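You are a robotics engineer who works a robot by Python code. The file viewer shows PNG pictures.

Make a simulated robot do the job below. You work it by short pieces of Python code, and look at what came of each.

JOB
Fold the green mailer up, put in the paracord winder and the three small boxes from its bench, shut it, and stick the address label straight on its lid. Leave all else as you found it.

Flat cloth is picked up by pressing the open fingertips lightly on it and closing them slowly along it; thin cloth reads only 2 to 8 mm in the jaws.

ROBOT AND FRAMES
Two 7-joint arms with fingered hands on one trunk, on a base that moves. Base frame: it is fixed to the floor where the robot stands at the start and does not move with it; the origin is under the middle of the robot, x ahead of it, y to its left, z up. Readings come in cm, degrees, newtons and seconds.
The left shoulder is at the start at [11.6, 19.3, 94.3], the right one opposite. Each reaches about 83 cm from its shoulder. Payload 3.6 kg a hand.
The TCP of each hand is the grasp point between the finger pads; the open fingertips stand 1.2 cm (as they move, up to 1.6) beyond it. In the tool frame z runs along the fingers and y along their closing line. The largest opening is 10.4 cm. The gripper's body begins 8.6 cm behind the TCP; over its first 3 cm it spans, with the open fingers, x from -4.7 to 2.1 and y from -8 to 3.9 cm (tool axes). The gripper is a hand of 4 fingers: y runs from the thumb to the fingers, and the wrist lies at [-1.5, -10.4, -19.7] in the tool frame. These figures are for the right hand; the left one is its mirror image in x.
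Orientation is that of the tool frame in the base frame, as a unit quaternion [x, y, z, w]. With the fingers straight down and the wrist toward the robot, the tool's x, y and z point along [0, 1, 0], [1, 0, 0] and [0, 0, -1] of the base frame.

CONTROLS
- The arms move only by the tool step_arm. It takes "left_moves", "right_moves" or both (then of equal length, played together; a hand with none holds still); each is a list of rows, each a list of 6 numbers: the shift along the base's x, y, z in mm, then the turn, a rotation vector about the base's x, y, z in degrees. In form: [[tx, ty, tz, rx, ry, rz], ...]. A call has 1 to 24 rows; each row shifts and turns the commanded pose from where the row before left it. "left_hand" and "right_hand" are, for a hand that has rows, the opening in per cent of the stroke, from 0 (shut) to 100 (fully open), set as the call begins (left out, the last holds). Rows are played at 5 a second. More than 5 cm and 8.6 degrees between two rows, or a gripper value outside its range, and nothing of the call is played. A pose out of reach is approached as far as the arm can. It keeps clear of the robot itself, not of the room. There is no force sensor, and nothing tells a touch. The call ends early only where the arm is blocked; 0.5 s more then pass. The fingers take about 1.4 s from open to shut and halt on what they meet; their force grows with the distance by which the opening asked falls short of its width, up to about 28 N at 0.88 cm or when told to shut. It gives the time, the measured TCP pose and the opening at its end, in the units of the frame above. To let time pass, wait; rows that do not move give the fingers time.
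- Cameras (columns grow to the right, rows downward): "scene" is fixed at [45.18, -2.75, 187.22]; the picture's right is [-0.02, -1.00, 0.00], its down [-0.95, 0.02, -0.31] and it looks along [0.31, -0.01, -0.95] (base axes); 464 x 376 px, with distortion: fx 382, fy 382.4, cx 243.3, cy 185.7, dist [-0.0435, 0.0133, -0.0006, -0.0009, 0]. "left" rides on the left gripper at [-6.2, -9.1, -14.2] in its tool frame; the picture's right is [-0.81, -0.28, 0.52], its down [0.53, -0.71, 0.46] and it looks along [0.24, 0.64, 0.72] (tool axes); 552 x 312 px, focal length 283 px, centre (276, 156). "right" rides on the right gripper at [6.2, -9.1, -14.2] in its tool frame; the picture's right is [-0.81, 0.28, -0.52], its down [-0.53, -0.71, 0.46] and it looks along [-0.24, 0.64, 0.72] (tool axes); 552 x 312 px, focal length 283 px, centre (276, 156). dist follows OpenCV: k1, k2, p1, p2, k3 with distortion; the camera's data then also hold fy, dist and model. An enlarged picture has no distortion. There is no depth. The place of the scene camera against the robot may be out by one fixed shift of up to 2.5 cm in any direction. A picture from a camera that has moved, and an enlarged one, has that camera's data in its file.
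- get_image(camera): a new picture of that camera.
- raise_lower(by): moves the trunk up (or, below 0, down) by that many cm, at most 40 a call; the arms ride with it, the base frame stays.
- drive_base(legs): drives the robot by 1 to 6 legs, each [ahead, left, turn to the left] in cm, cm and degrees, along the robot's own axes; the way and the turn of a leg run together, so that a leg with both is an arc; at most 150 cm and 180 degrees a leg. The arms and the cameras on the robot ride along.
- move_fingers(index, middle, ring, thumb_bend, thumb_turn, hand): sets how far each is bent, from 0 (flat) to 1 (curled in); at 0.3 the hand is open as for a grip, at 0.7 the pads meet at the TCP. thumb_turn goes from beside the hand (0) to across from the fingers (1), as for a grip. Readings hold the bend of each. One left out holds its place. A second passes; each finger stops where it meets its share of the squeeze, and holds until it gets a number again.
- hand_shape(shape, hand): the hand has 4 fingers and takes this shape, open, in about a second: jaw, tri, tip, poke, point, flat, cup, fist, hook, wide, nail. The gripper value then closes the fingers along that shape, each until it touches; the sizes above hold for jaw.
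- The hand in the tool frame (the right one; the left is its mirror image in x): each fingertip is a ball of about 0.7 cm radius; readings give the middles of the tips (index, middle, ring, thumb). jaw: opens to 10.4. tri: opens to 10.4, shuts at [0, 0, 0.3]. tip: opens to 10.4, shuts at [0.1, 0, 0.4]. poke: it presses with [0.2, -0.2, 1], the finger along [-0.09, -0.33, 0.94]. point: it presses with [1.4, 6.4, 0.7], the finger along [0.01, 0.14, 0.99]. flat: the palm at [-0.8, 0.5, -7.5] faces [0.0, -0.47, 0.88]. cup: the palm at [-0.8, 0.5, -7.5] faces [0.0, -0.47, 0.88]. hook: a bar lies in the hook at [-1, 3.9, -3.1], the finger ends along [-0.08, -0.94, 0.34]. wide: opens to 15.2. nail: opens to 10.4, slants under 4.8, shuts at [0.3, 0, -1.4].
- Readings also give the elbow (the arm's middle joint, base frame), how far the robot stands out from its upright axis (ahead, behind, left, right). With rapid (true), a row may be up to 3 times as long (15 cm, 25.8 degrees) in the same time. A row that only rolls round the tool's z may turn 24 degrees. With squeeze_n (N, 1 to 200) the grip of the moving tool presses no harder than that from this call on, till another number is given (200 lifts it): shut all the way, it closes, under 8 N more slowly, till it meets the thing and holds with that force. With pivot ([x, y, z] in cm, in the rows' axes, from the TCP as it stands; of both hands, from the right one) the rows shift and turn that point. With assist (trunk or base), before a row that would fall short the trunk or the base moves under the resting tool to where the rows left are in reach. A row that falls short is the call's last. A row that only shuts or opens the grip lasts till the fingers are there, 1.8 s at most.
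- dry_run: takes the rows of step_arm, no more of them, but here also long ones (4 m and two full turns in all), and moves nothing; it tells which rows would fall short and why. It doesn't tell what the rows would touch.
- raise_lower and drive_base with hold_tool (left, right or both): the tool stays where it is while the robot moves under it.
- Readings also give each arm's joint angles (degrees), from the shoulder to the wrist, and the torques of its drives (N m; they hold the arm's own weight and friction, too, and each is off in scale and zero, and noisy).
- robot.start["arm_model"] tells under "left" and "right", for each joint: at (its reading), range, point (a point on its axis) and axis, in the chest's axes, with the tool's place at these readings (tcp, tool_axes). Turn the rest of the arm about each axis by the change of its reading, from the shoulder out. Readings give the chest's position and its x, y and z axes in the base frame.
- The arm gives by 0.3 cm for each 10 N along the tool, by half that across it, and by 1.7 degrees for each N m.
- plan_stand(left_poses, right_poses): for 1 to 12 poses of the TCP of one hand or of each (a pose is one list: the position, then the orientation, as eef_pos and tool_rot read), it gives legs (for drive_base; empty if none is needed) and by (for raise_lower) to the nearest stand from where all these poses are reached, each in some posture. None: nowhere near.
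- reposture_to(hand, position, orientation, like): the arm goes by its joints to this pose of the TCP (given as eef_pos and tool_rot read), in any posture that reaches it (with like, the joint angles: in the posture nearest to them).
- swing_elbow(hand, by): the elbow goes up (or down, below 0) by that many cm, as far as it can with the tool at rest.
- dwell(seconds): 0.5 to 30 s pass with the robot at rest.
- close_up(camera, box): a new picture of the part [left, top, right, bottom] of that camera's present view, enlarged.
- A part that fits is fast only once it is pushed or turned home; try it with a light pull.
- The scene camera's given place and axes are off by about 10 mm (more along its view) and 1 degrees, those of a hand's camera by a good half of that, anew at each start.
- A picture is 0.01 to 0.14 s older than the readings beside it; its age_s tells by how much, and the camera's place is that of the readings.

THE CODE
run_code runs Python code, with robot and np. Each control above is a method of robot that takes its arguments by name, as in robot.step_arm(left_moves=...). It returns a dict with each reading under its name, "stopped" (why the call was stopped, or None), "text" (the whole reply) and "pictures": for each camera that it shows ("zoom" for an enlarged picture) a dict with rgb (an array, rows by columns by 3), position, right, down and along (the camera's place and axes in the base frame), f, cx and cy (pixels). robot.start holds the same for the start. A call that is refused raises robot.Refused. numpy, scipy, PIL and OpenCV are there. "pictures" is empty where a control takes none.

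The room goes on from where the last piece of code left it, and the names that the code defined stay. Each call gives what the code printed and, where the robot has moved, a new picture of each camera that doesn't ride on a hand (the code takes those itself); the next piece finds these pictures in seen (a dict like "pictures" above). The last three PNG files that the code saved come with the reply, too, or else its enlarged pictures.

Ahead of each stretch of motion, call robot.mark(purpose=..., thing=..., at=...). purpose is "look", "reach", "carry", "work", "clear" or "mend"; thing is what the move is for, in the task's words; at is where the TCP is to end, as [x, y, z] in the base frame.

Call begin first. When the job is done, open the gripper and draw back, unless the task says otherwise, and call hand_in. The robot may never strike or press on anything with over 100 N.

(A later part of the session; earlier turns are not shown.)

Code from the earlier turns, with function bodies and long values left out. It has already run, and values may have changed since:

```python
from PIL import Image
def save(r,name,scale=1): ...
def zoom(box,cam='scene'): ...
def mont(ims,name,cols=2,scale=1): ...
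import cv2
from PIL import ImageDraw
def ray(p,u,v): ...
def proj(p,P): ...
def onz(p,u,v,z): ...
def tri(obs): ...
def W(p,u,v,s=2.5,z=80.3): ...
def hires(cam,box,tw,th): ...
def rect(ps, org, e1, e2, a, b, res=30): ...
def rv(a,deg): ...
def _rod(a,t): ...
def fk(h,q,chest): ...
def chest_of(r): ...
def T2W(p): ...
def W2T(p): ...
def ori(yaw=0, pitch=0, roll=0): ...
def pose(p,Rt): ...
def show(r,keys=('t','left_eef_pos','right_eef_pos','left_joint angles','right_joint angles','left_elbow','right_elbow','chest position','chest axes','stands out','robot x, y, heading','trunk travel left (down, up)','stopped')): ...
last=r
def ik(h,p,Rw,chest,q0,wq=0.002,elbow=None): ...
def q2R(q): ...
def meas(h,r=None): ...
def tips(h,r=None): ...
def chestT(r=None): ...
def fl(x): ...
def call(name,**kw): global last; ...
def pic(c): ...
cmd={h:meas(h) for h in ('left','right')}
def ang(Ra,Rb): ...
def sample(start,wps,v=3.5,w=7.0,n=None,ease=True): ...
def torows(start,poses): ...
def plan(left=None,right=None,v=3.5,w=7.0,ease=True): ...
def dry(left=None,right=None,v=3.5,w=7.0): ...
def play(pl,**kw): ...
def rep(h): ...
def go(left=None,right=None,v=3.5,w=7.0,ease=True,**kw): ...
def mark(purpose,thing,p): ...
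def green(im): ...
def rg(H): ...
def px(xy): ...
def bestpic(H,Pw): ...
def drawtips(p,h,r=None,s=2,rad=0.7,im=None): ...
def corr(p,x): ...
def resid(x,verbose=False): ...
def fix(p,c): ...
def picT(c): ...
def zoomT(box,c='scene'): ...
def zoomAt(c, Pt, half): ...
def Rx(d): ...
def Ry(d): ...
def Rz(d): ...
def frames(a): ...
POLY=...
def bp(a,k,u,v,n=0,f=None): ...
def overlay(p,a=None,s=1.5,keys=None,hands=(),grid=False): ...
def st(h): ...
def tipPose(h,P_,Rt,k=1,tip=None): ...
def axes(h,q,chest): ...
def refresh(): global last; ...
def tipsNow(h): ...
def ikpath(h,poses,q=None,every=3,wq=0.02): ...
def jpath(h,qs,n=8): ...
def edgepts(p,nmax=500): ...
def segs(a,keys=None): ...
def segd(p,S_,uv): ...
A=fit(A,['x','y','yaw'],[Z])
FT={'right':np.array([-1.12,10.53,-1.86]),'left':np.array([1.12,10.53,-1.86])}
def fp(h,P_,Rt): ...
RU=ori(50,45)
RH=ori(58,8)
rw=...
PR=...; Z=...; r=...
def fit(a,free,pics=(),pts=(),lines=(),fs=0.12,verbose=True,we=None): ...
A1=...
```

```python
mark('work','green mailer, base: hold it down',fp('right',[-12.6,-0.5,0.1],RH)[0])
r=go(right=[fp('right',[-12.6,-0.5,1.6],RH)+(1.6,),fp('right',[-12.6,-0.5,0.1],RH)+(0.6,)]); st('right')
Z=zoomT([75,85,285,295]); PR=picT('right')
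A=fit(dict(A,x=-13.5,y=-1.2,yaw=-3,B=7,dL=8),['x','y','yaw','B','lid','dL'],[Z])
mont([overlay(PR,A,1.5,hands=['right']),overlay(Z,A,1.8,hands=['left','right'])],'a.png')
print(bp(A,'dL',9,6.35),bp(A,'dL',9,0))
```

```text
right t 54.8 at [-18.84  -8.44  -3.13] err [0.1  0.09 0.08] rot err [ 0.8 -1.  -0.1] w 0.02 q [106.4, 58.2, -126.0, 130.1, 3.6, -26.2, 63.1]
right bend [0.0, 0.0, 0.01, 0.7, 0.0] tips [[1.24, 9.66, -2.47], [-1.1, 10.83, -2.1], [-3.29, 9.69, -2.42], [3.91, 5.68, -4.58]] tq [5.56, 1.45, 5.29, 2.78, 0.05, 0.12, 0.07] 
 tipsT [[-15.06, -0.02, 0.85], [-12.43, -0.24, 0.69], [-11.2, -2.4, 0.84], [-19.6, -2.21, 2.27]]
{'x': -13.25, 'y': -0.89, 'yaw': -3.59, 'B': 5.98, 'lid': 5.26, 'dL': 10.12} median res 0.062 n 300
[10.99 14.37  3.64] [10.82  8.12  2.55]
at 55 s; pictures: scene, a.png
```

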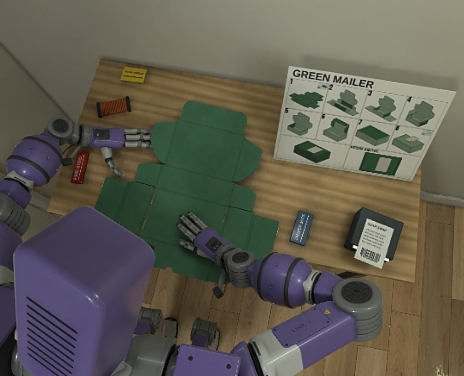

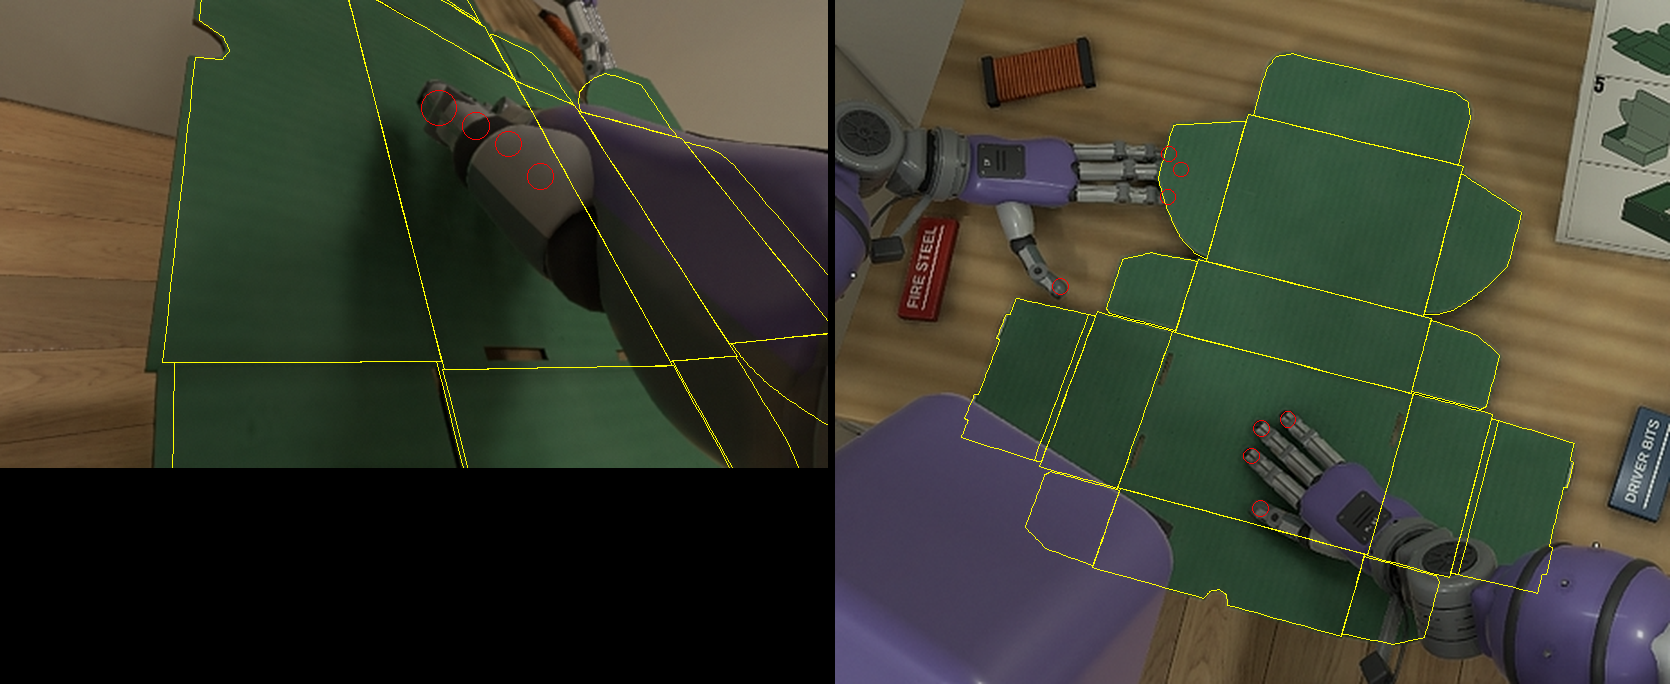

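```python
def touch(h,a,k,u,v,Rt,side=-1,which=(0,1,2),lead=1,rad=0.78,tp=None):
    # hand pose whose leading fingertip lies at (u,v) of panel k and whose nearest tip just touches its outer (side=-1) or inner face
    o,U,V,N=frames(a)[k]; T_=np.array(tp if tp is not None else last[h+'_fingertips'])@Rt.T
    p=o+u*U+v*V-T_[lead]
    d=min(side*((p+T_[i]-o)@N) for i in which)
    return p+side*N*(rad-d),Rt
def lidpose(th,lid=8):
    yaw=np.interp(th,[10,30,60,90,130],[-72,-78,-88,-94,-94]); pit=np.interp(th,[8,12,30,60,90,130],[17,20,34,36,30,24])
    return touch('left',dict(A,B=th,lid=lid),'lid',8.2,np.interp(th,[10,60,90],[8.3,8.3,8.0]),ori(yaw,pit),rad=0.95)
lw=[lidpose(9,5)]+[lidpose(t) for t in range(15,131,10)]
for w_ in lw: print((w_[0]+w_[1]@FT['left']).round(1),'cam',(w_[0]+w_[1]@[-6.2,-9.1,-14.2]).round(1),'thumb',(w_[0]+w_[1]@[-9.6,.7,-6.9]).round(1))
ikpath('left',sample(cmd['left'],lw)); r=dry(left=lw)
```

```text
[9.9 6.1 1.2] cam [-4.  25.2  7. ] thumb [-3.6 13.2  3. ]
[9.6 6.1 3. ] cam [-3.9 25.9  7. ] thumb [-3.8 13.6  3.9]
[8.9 6.  5.3] cam [-3.6 26.8  6.1] thumb [-4.1 14.2  4.7]
[7.9 6.  7.4] cam [-3.5 27.4  6.5] thumb [-4.6 14.8  6. ]
[6.5 6.  9.3] cam [-3.6 28.1  8.2] thumb [-5.4 15.6  7.8]
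[ 4.9  6.1 11.1] cam [-3.9 28.8  9.6] thumb [-6.5 16.4  9.4]
[ 2.9  6.3 12.5] cam [-4.8 29.3 11.4] thumb [-8. 17. 11.]
[ 0.7  6.5 13.6] cam [-6.2 29.8 13.3] thumb [-9.8 17.6 12.5]
[-1.8  6.6 14.4] cam [-7.9 30.2 14.8] thumb [-11.9  18.2  13.6]
[-4.4  6.8 14.7] cam [-10.1  30.5  15.9] thumb [-14.3  18.6  14.3]
[-7.1  7.  14.7] cam [-12.8  30.6  16.4] thumb [-17.   18.8  14.5]
[-9.8  7.2 14.1] cam [-15.5  30.8  16.5] thumb [-19.7  19.   14.3]
[-12.5   7.4  13. ] cam [-18.2  30.9  16. ] thumb [-22.4  19.2  13.5]
   0 [ 5.6 20.4 -3.5] [ 84.  39. -66.  49. 126. -60. -89.] 0.0 0.0 elbow [-25.  37.  22.]
   3 [ 6.  14.1 -2.3] [ 81.  34. -61.  49. 129. -60. -92.] 0.0 0.0 elbow [-25.  34.  20.]
   6 [ 3.  13.6  3.6] [ 82.  35. -55.  49. 135. -76. -98.] 0.0 0.0 elbow [-25.  35.  21.]
   9 [-5.2 15.2  8. ] [ 78.  51. -55.  80. 132. -72. -86.] 0.0 0.0 elbow [-30.  42.  23.]
   12 [-13.   16.3   6.9] [ 69.  65. -55. 101. 131. -63. -83.] 0.0 0.0 elbow [-36.  46.  25.]
dry 13 rows: every row is in reach
left fingertips at the last pose, as now bent (base frame): [[70.8, 23.9, 93.3], [72.5, 21.9, 94.4], [75.1, 22.4, 93.3], [65.6, 35.9, 93.5]]
at 55 s; pictures: scene
```

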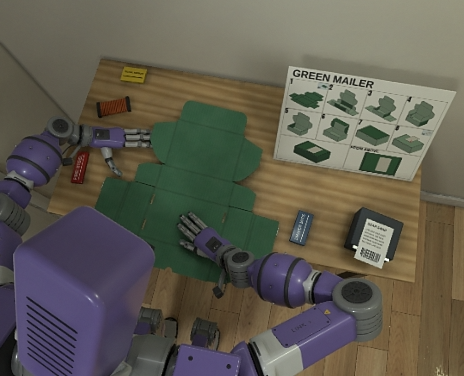

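```python
lw=[lidpose(10,5)]+[lidpose(t) for t in range(15,66,10)]
mark('work','green mailer: fold the back wall up',lw[-1][0])
r=go(left=lw,right=[(cmd['right'][0]+[0,0,-0.2],None,0.1),(cmd['right'][0]+[0,0,-0.2001],None,0.00001)][:1],v=1.8); st('right')
Z=zoomT([85,85,275,285]); PR=picT('right'); PL=picT('left')
A1=fit(dict(A,B=65,lid=8,dL=10),['x','y','yaw','B','lid','dL'],[Z])
mont([overlay(PR,A1,1.5,hands=['right']),overlay(PL,A1,1.5,hands=['left'])],'a.png')
Image.fromarray(overlay(Z,A1,2.2,hands=['left','right'])).save('b.png')
```

```text
left t 57.9 at [ 1.66 13.92  4.75] err [-0.    0.11 -0.21] rot err [ 0.1  0.2 -0. ] w 11.67 q [81.7, 37.6, -56.9, 53.9, 135.8, -76.2, -96.2]
right t 57.9 at [-18.8   -8.41  -3.09] err [0.14 0.12 0.32] rot err [ 1.4 -1.1  0.4] w 9.6 q [105.3, 58.5, -125.4, 129.5, 2.6, -25.2, 63.3]
right bend [0.01, 0.0, 0.01, 0.7, 0.0] tips [[1.23, 9.58, -2.43], [-0.73, 10.63, -1.97], [-3.3, 9.62, -2.13], [3.91, 5.68, -4.58]] tq [4.9, 2.16, 1.95, 1.15, 0.7, -1.43, 0.05] 
 tipsT [[-15.12, -0.07, 0.92], [-12.87, -0.15, 0.66], [-11.22, -2.37, 0.66], [-19.62, -2.24, 2.37]]
{'x': -13.76, 'y': -1.48, 'yaw': -0.07, 'B': 19.7, 'lid': 61.98, 'dL': 2.27} median res 0.614 n 300
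at 58 s; pictures: scene, a.png, b.png
```

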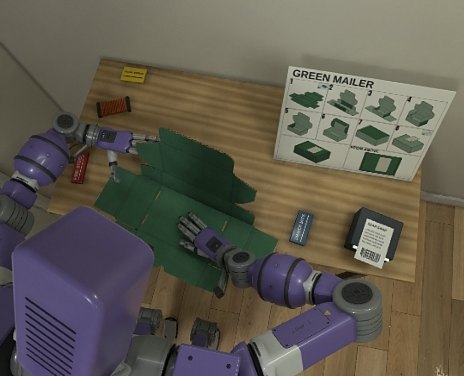

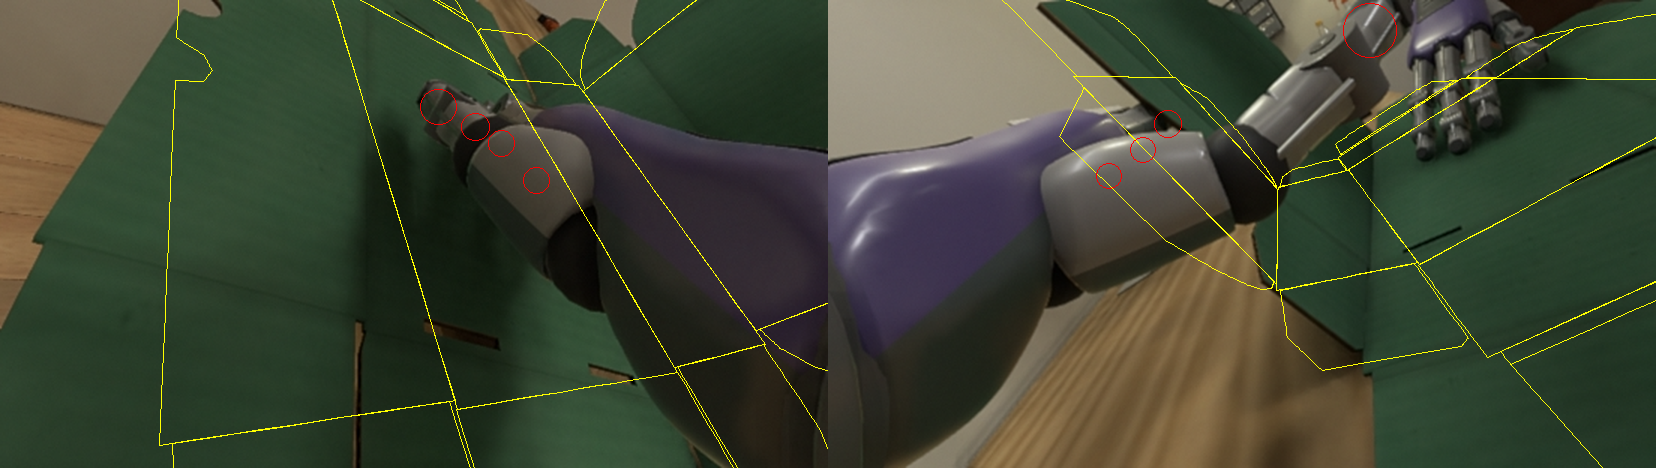

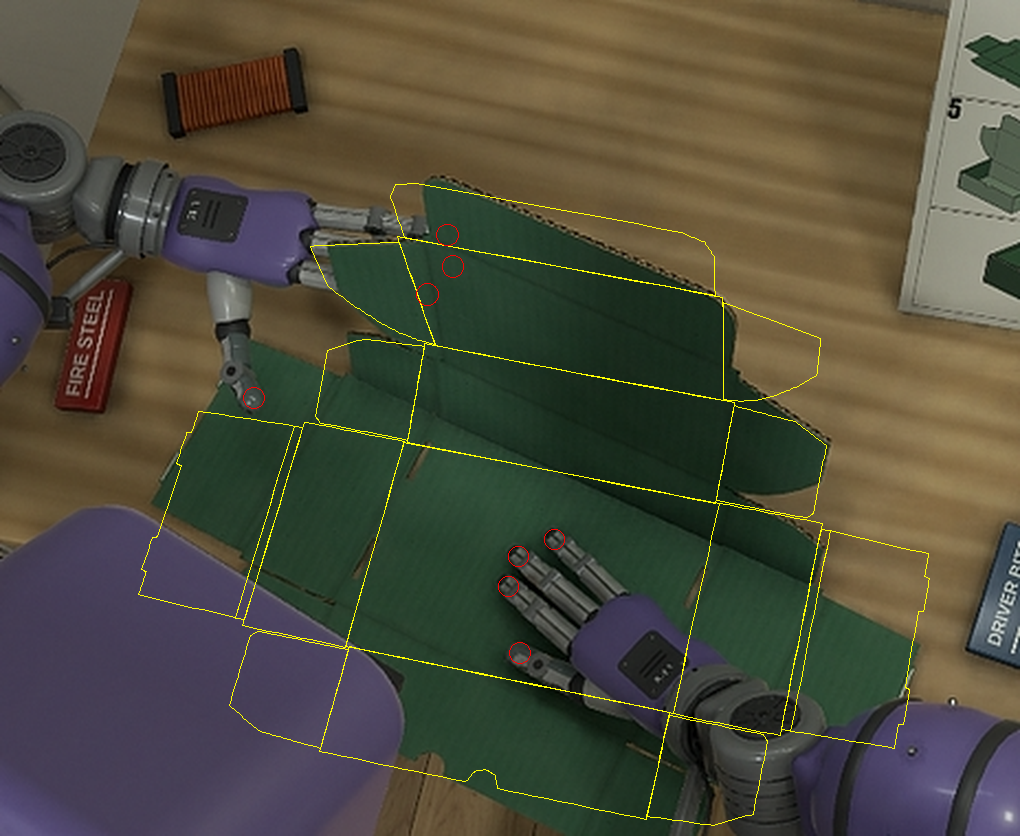

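```python
A1=fit(dict(A,x=-13.3,y=-1,yaw=-15,B=62,lid=8,dL=10),['x','y','yaw','B','lid','dL','tuck','dR'],[Z])
mont([overlay(PR,A1,1.5,hands=['right']),overlay(PL,A1,1.5,hands=['left'])],'a.png')
Image.fromarray(overlay(Z,A1,2.2,hands=['left','right'])).save('b.png')
```

```text
{'x': -13.75, 'y': -1.24, 'yaw': -13.71, 'B': 74.6, 'lid': -17.29, 'dL': -22.49, 'tuck': 0.0, 'dR': 21.19} median res 0.09 n 300
at 58 s; pictures: a.png, b.png
```

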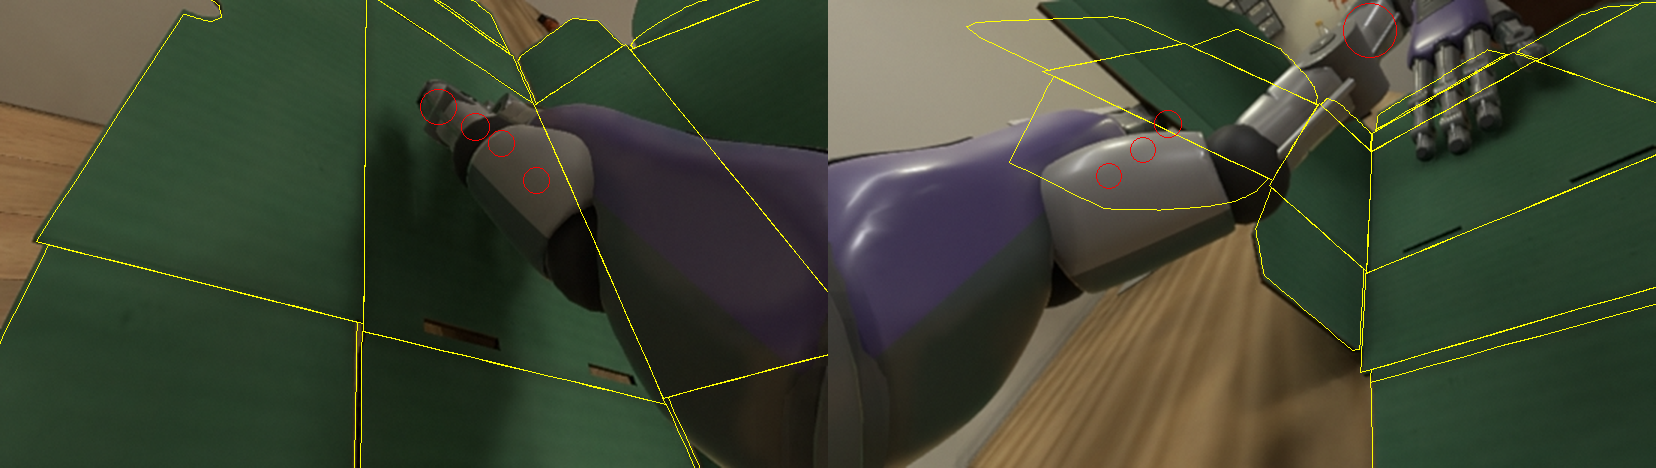

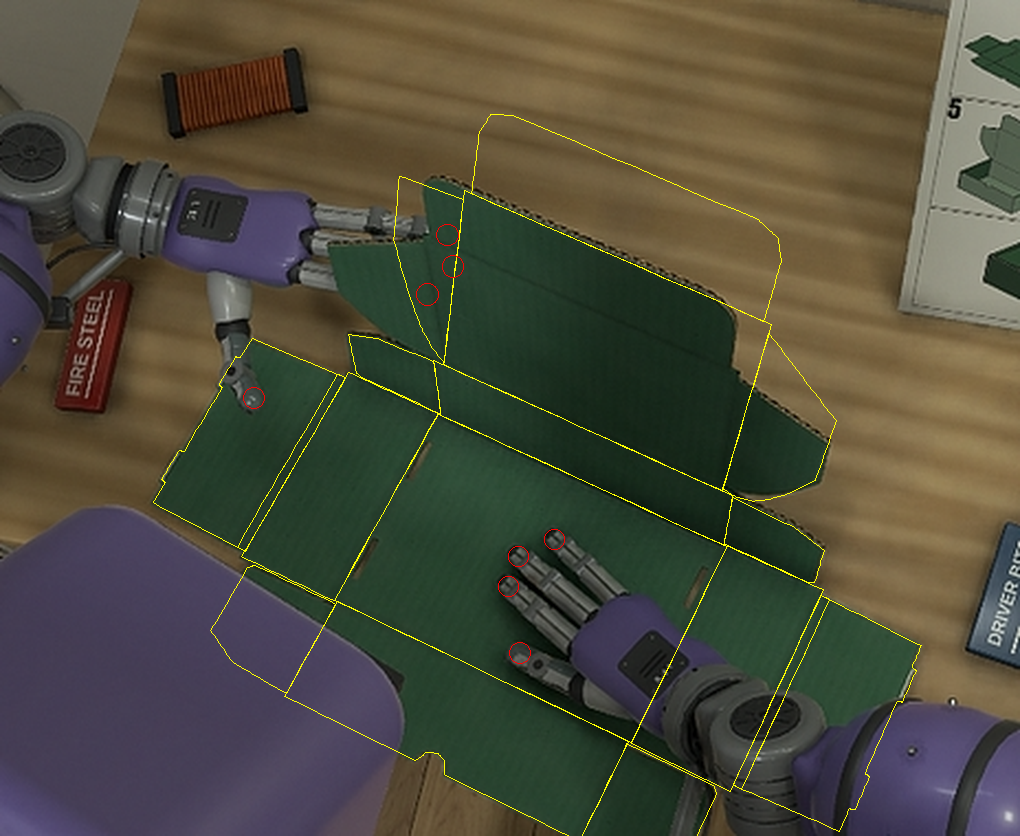

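```python
def Pt(p,s,u,v,k,pu,pv,off=(0,0)): return (p,(np.array([u,v],float)-off)/s,k,pu,pv)
pts=[Pt(Z,2.2,424,233,'lid',10.5,14.5),Pt(Z,2.2,737,371,'lid',-10.5,14.5),Pt(Z,2.2,327,245,'dL',11.55,6.35),Pt(Z,2.2,830,443,'dR',11.55,6.35),Pt(Z,2.2,446,181,'tuck',8,6.65)]
A1=fit(dict(A1,lid=0,dL=10,dR=0),['x','y','yaw','B','lid','dL','tuck','dR'],[Z],pts)
mont([overlay(PL,A1,1.5,hands=['left']),overlay(Z,A1,1.8,hands=['left','right'])],'a.png')
f_=frames(A1)['lid']; print([((t-f_[0])@np.array(f_[1:]).T).round(1) for t in tips('left')])
```

```text
{'x': -13.74, 'y': -1.11, 'yaw': -13.63, 'B': 73.47, 'lid': 2.7, 'dL': 14.54, 'tuck': 1.91, 'dR': 1.33} median res 0.029 n 310
[array([11.7,  6.1, -1. ]), array([11.2,  6.5, -3.5]), array([12.6,  6.8, -5.3]), array([19.1,  1.8,  8.9])]
at 58 s; pictures: a.png
```

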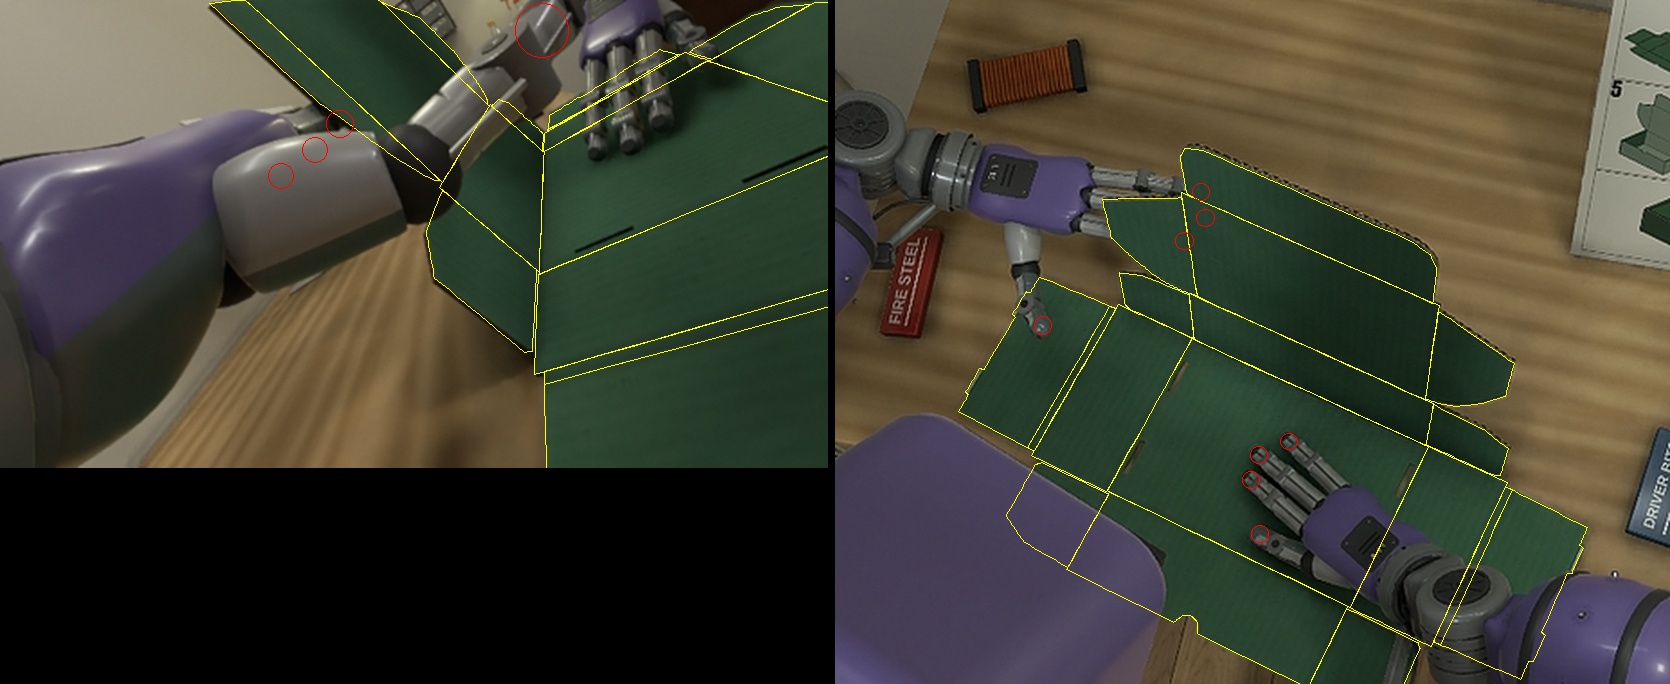

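```python
A=A1
def lp(th,u=9.0,v=7,lid=4,yaw=-102,pit=30): return touch('left',dict(A,B=th,lid=lid),'lid',u,v,ori(yaw,pit),rad=0.8)
lw=[lp(80,10,6.8,yaw=-97,pit=33),lp(90),lp(100,pit=28)]
ikpath('left',sample(cmd['left'],lw)); r=dry(left=lw)
mark('work','green mailer: fold the back wall up',lw[-1][0])
r=go(left=lw,v=1.8)
Z=zoomT([85,85,275,285]); PL=picT('left')
A1=fit(dict(A,B=100,lid=4),['x','y','yaw','B','lid','dL'],[Z])
i1=overlay(PL,A1,1.5,hands=['left']); i2=overlay(Z,A1,1.8,hands=['left','right'])
lw=[lp(72,10,7,lid=0,yaw=-100,pit=30)]
r=go(left=lw,v=1.8)
Z=zoomT([85,85,275,285]); PL=picT('left')
A2=fit(dict(A1,B=88,lid=0),['x','y','yaw','B','lid','dL'],[Z])
mont([i1,i2,overlay(PL,A2,1.5,hands=['left']),overlay(Z,A2,1.8,hands=['left','right'])],'a.png')
```

```text
0 [ 1.3 13.7  5.4] [ 83.  37. -57.  54. 135. -79. -96.] 0.0 0.0 elbow [-25.  36.  22.]
   3 [-3.8 14.4  8. ] [ 84.  44. -59.  70. 131. -82. -90.] 0.0 0.0 elbow [-26.  39.  23.]
dry 4 rows: every row is in reach
left fingertips at the last pose, as now bent (base frame): [[78.3, 20.9, 95.6], [80.3, 18.9, 94.8], [82.7, 18.8, 94.8], [75.2, 33.5, 94.5]]
left t 60.4 at [-3.6  14.44  7.94] err [ 0.17  0.05 -0.03] rot err [-0.4 -0.1  0.3] w 11.15 q [85.5, 44.4, -61.3, 68.6, 132.7, -81.5, -91.3]
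{'x': -13.75, 'y': -1.27, 'yaw': -13.85, 'B': 102.24, 'lid': 0.17, 'dL': 8.86} median res 0.046 n 300
left t 62.3 at [ 4.08 13.25  5.29] err [-0.04  0.1  -0.03] rot err [ 0.2  0.  -0.2] w 12.23 q [97.3, 17.2, -61.8, 12.6, 127.8, -98.4, -110.8]
{'x': -13.7, 'y': -1.07, 'yaw': -13.74, 'B': 69.77, 'lid': -0.96, 'dL': 55.34} median res 0.069 n 300
at 63 s; pictures: scene, a.png
```

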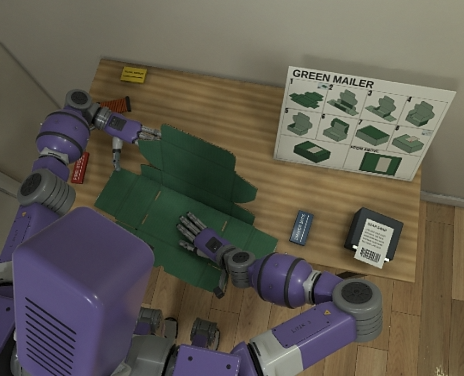

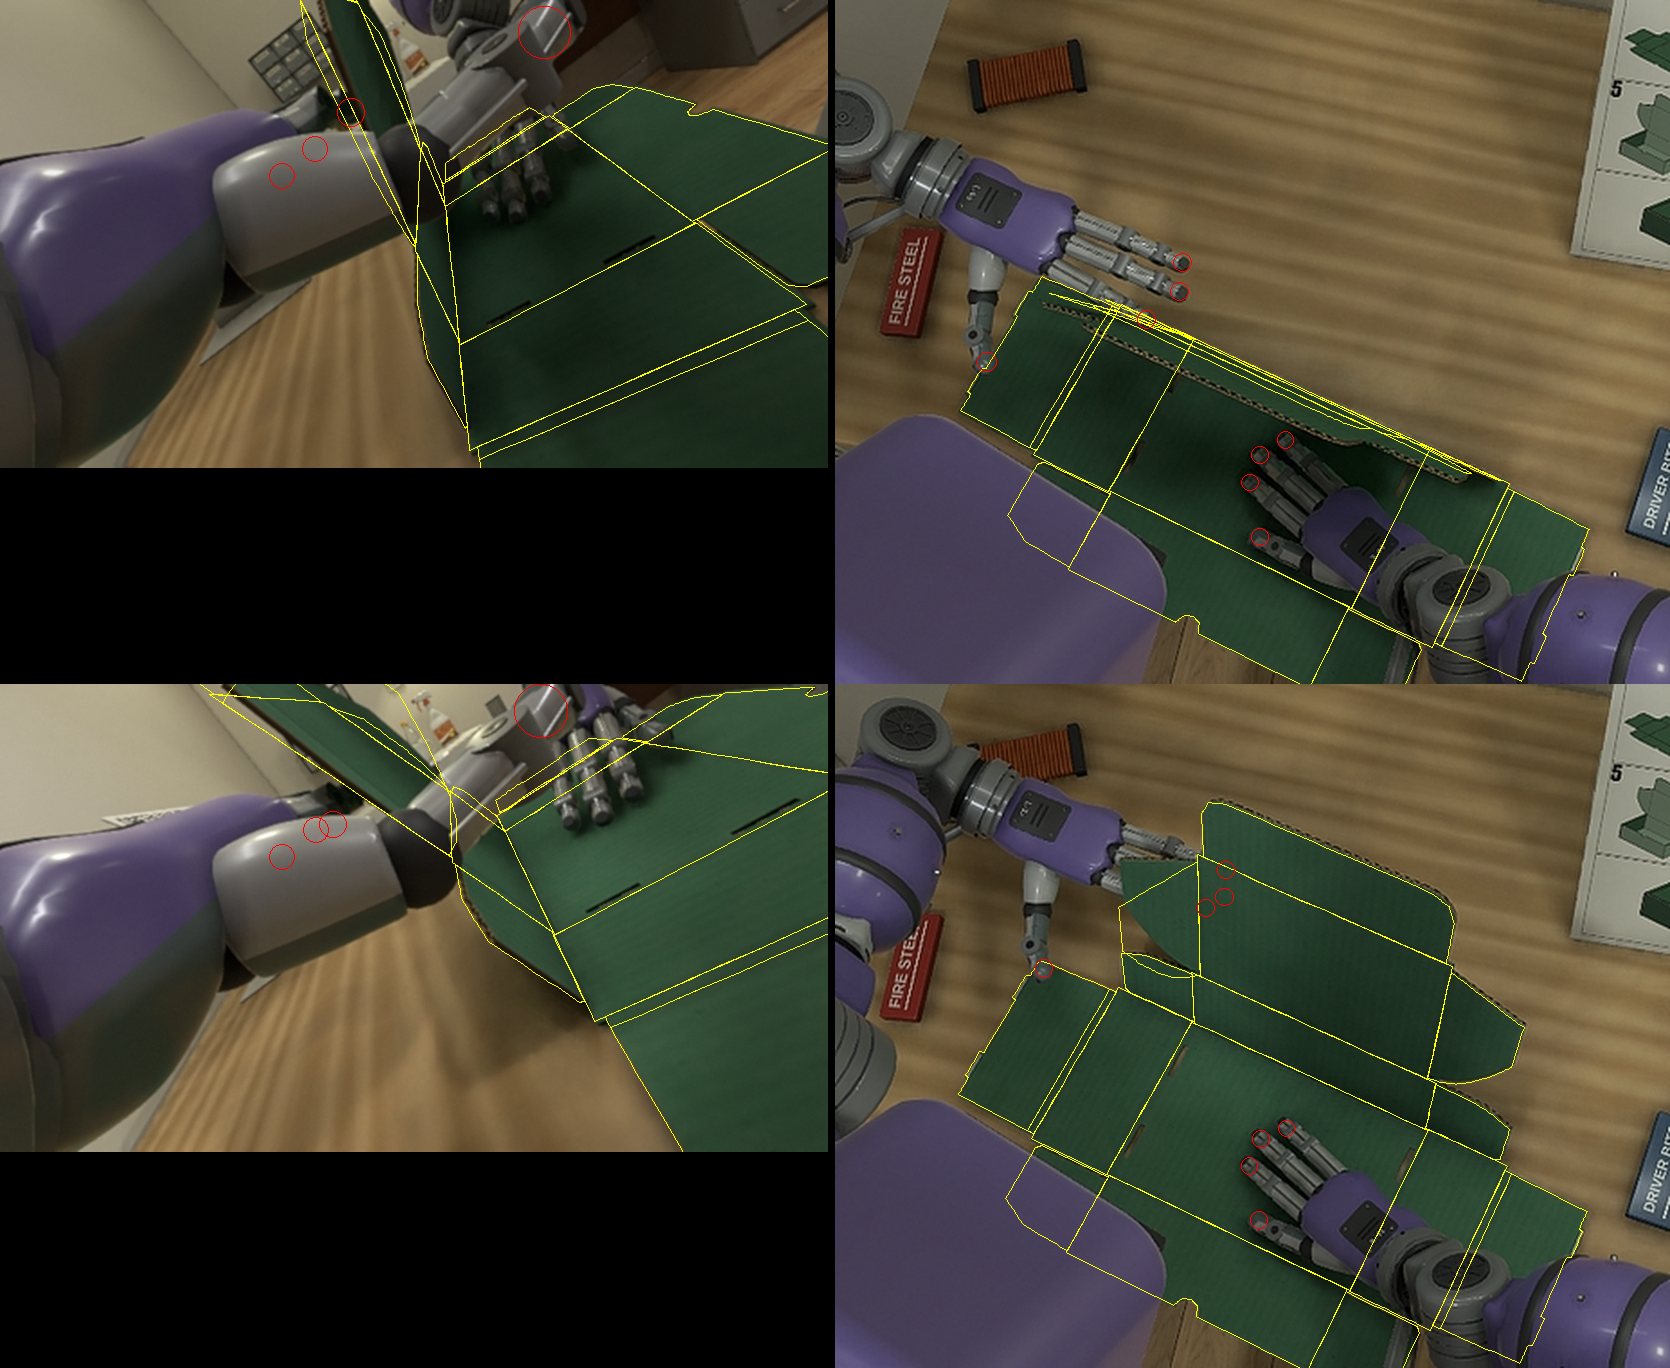

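```python
st('left'); st('right')
A2=fit(dict(A2,dL=12),['B','lid','dL'],[Z],[Pt(Z,1.8,1124,861,'dL',11.55,6.35,(835,684)),Pt(Z,1.8,1198,857,'lid',10.5,14.5,(835,684)),Pt(Z,1.8,1524,1027,'dR',11.55,6.35,(835,684))])
f_=frames(A2)['lid']; print([((t-f_[0])@np.array(f_[1:]).T).round(1) for t in tips('left')])
Z1=zoomT([150,30,300,115],'left'); Z2=zoomAt('scene',tips('left')[0],7)
mont([overlay(Z1,A2,1.6,hands=['left']),overlay(Z2,A2,1.6,hands=['left']),overlay(picT('right'),A2,1.6,hands=['left','right'])],'a.png')
```

```text
left bend [0.0, 0.0, 0.0, 0.39, 0.1] tips [[-0.23, 9.49, -2.3], [1.08, 10.57, -2.0], [3.31, 9.79, -2.39], [-9.57, 0.66, -6.87]] tq [14.1, 0.87, 3.92, 2.7, 1.1, -0.78, -0.04] 
 tipsT [[2.6, 6.31, 12.0], [3.7, 5.01, 12.28], [6.05, 5.47, 12.23], [-4.83, 17.74, 11.59]]
right bend [0.0, 0.01, 0.0, 0.7, 0.0] tips [[1.23, 9.58, -2.43], [-1.08, 10.54, -1.85], [-3.16, 9.58, -2.22], [3.91, 5.68, -4.58]] tq [5.36, 3.54, 3.12, 0.2, 0.61, -1.97, 0.23] 
 tipsT [[-15.33, 0.01, 0.93], [-12.81, -0.3, 0.52], [-11.55, -2.24, 0.73], [-19.8, -2.19, 2.4]]
{'B': 69.37, 'lid': -0.42, 'dL': 7.53} median res 0.02 n 306
[array([11. ,  6.3, -1.9]), array([10. ,  7.1, -3.1]), array([11. ,  7.8, -5.2]), array([20.4,  2.4,  7.2])]
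at 63 s; pictures: a.png
```

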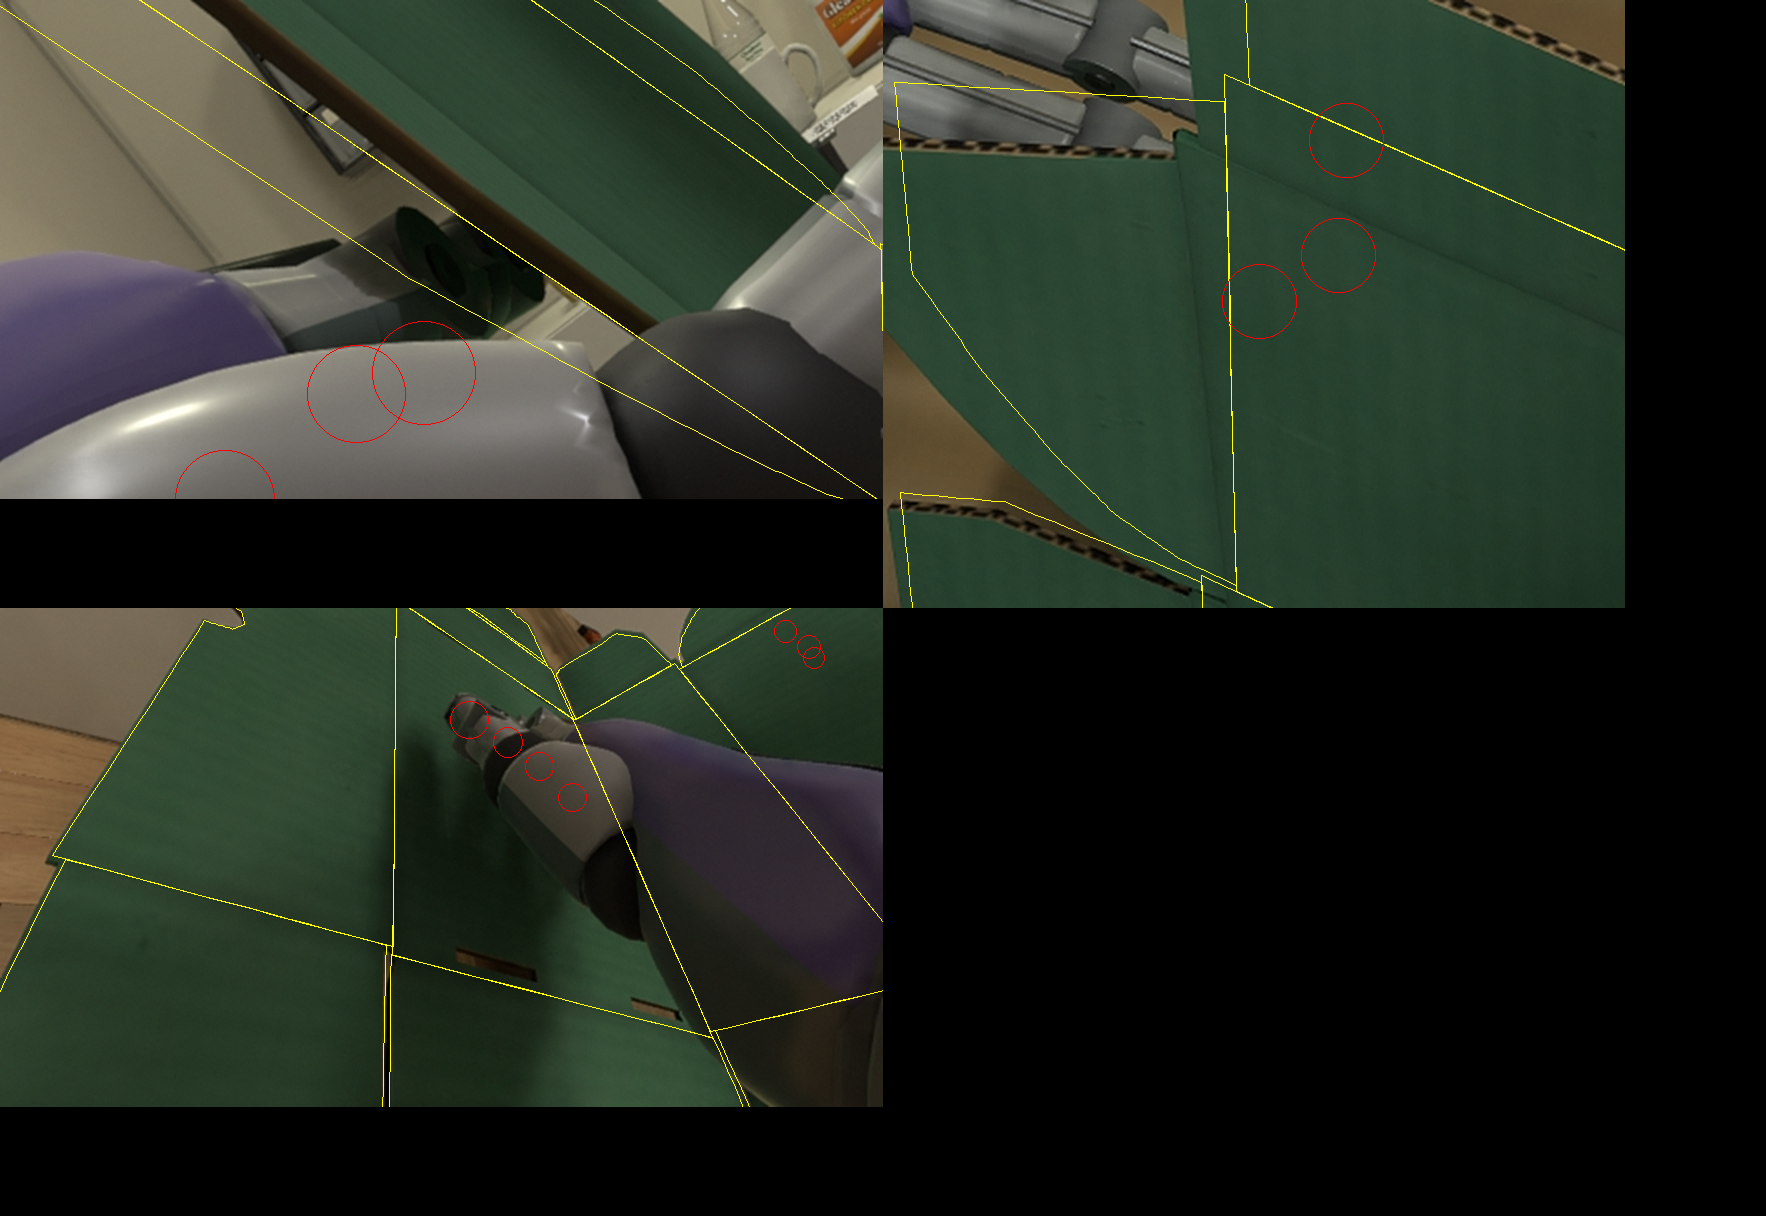

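```python
Z=zoomT([105,105,275,245]); PL=picT('left')
A2=fit(dict(A2,B=72),['x','y','yaw','B','lid','dL','dR','tuck'],[Z],[Pt(Z2,1.6,1178,131,'lid',10.5,14.5,(883,0))],we=1)
mont([overlay(PL,A2,1.6,hands=['left']),overlay(Z,A2,1.9,hands=['left','right'])],'a.png')
print(tipsNow('left'))
f_=frames(A2)['lid']; print([((t-f_[0])@np.array(f_[1:]).T).round(1) for t in tipsNow('left')])
```

```text
{'x': -13.8, 'y': -1.07, 'yaw': -13.59, 'B': 72.89, 'lid': 0.74, 'dL': 6.93, 'dR': 0.81, 'tuck': 0.45} median res 0.036 n 302
[[ 0.69  6.61 12.8 ]
 [ 3.6   5.   12.4 ]
 [ 5.95  5.52 12.3 ]
 [-4.98 17.85 11.6 ]]
[array([10.9,  6.4, -0.9]), array([10. ,  6.9, -4.1]), array([11. ,  7.4, -6.2]), array([20.5,  3. ,  6.6])]
at 63 s; pictures: scene, a.png
```

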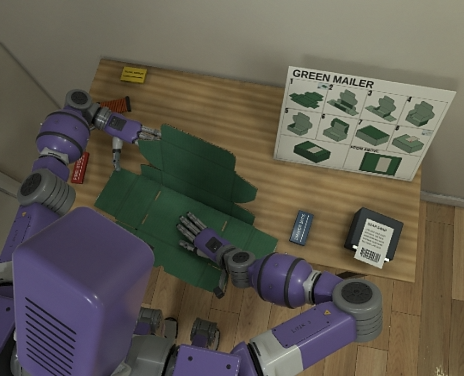

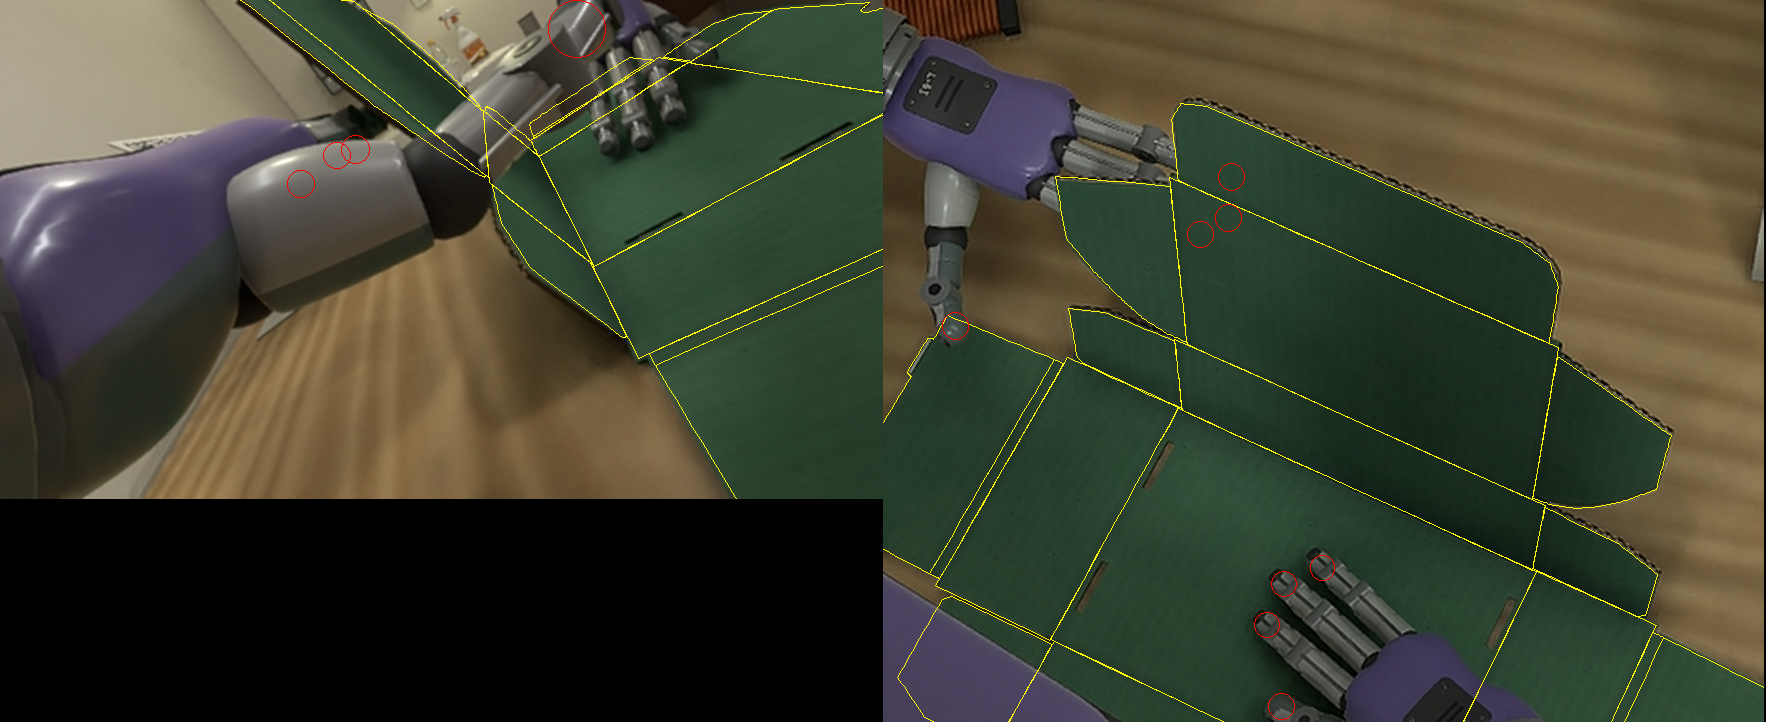

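```python
from matplotlib.path import Path as MPath
```

```text
Traceback (most recent call last):
  File "code51", line 2, in <module>
    from matplotlib.path import Path as MPath
ModuleNotFoundError: No module named 'matplotlib'
at 63 s; pictures: none, as the robot has not moved
```

```python
def handsph(h,pose=None,tp=None,q=None,arm=True):
    p,Rt=pose or meas(h); tp=np.array(tp if tp is not None else last[h+'_fingertips'],float).copy(); m=np.array([1 if h=='right' else -1,1,1]); tp*=m
    S_=[]
    def cap(a,b,r1,r2,name,n=6):
        for t in np.linspace(0,1,n): S_.append((np.array(a)*(1-t)+np.array(b)*t,r1*(1-t)+r2*t,name))
    for i,(k,Lf) in enumerate((([0.9,2.4,-8.0],9.1),([-1.1,2.9,-7.8],9.8),([-3.1,2.4,-8.1],9.4))):
        k=np.array(k);d=tp[i]-k;l=np.linalg.norm(d);nrm=np.array([0,d[2],-d[1]])/l
        mid=k+d*0.5+nrm*np.sqrt(max(Lf*Lf-l*l,0))*0.42
        cap(k,mid,1.05,0.95,'f%d'%i,4);cap(mid,tp[i],0.95,0.72,'f%d'%i,5)
    cap([0.4,1.8,-8.8],[-0.6,-4.2,-13.8],1.8,2.3,'palm');cap([-2.9,1.8,-8.8],[-2.4,-4.2,-13.8],1.8,2.3,'palm')
    tb=np.array([0.5,-2.3,-10.3]);d=tp[3]-tb;l=np.linalg.norm(d);out=np.array([0.6 if tp[3][0]>2.5 else 0,-0.8,0]);out-=d*(out@d)/l/l;out/=np.linalg.norm(out)
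    mid=tb+d*.5+out*np.sqrt(max(11.8**2-l*l,0))*0.4; cap(tb,mid,1.8,1.2,'thumb');cap(mid,tp[3],1.05,0.75,'thumb')
    cap([-1.5,-6.2,-14.1],[-1.5,-10.4,-19.7],3.2,4.0,'wrist',4); cap([6.2,-9.1,-14.2],[1,-8.5,-16],2.2,1.2,'cam',4)
    out=[(p+Rt@(c*m),r,n) for c,r,n in S_]
    if arm:
        J=fk(h,q if q is not None else last[h+'_joint angles'],chestT())[2]; w_=p+Rt@(np.array([-1.5,-10.4,-19.7])*m)
        for t in np.linspace(0,1,9): out.append((w_*(1-t)+J[3]*t,np.interp(t,[0,.2,.45,1],[4,3.8,5,5]),'forearm'))
    return out
def pdist(a,k,Q,f=None):
    o,U,V,N=(f or frames(a))[k]; L_=(Q-o)@np.array([U,V,N]).T; pl=np.array(POLY[k],'float32')
    e=np.array([max(0,-cv2.pointPolygonTest(pl,(float(x),float(y)),True)) for x,y,_ in L_]); return np.hypot(e,L_[:,2])
def clear(S_,a,keys=None,skip=()):
    S_=[s for s in S_ if s[2] not in skip]; Q=np.array([s[0] for s in S_]);r=np.array([s[1] for s in S_]);f=frames(a);res=[]
    for k in keys or POLY:
        d=pdist(a,k,Q,f)-r;i=d.argmin();res.append((round(float(d[i]),1),k,S_[i][2]))
    return sorted(res)
def drawsph(p,S_,s=2,im=None):
    im=Image.fromarray(im) if im is not None else Image.fromarray(p['rgb']).resize((int(p['rgb'].shape[1]*s),int(p['rgb'].shape[0]*s)),Image.LANCZOS); d=ImageDraw.Draw(im)
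    for c,r,n in S_:
        z=(c-p['position'])@p['along']
        if z>4: uv=proj(p,c)[0]*s; rr=r/z*p['f']*s; d.ellipse([uv[0]-rr,uv[1]-rr,uv[0]+rr,uv[1]+rr],outline=(0,255,255))
    return np.array(im)
A=A2; SR=handsph('right')
for th in (105,115,120,125,130,135): print(th,clear(SR,dict(A,B=th,lid=6),['B','lid','tuck','dR','eBR'])[:3])
Image.fromarray(drawsph(zoomT([0,70,400,376]),SR+handsph('left'),2.5)).save('a.png')
```

```text
105 [(3.9, 'B', 'f2'), (4.2, 'lid', 'palm'), (4.3, 'dR', 'palm')]
115 [(2.2, 'dR', 'wrist'), (2.6, 'lid', 'palm'), (3.1, 'B', 'palm')]
120 [(0.8, 'dR', 'wrist'), (1.7, 'lid', 'palm'), (2.5, 'B', 'palm')]
125 [(-0.5, 'dR', 'wrist'), (0.7, 'lid', 'palm'), (2.0, 'B', 'palm')]
130 [(-1.6, 'dR', 'wrist'), (-0.2, 'lid', 'palm'), (1.4, 'B', 'f2')]
135 [(-2.7, 'dR', 'wrist'), (-1.0, 'lid', 'palm'), (0.8, 'B', 'f2')]
at 63 s; pictures: a.png
```

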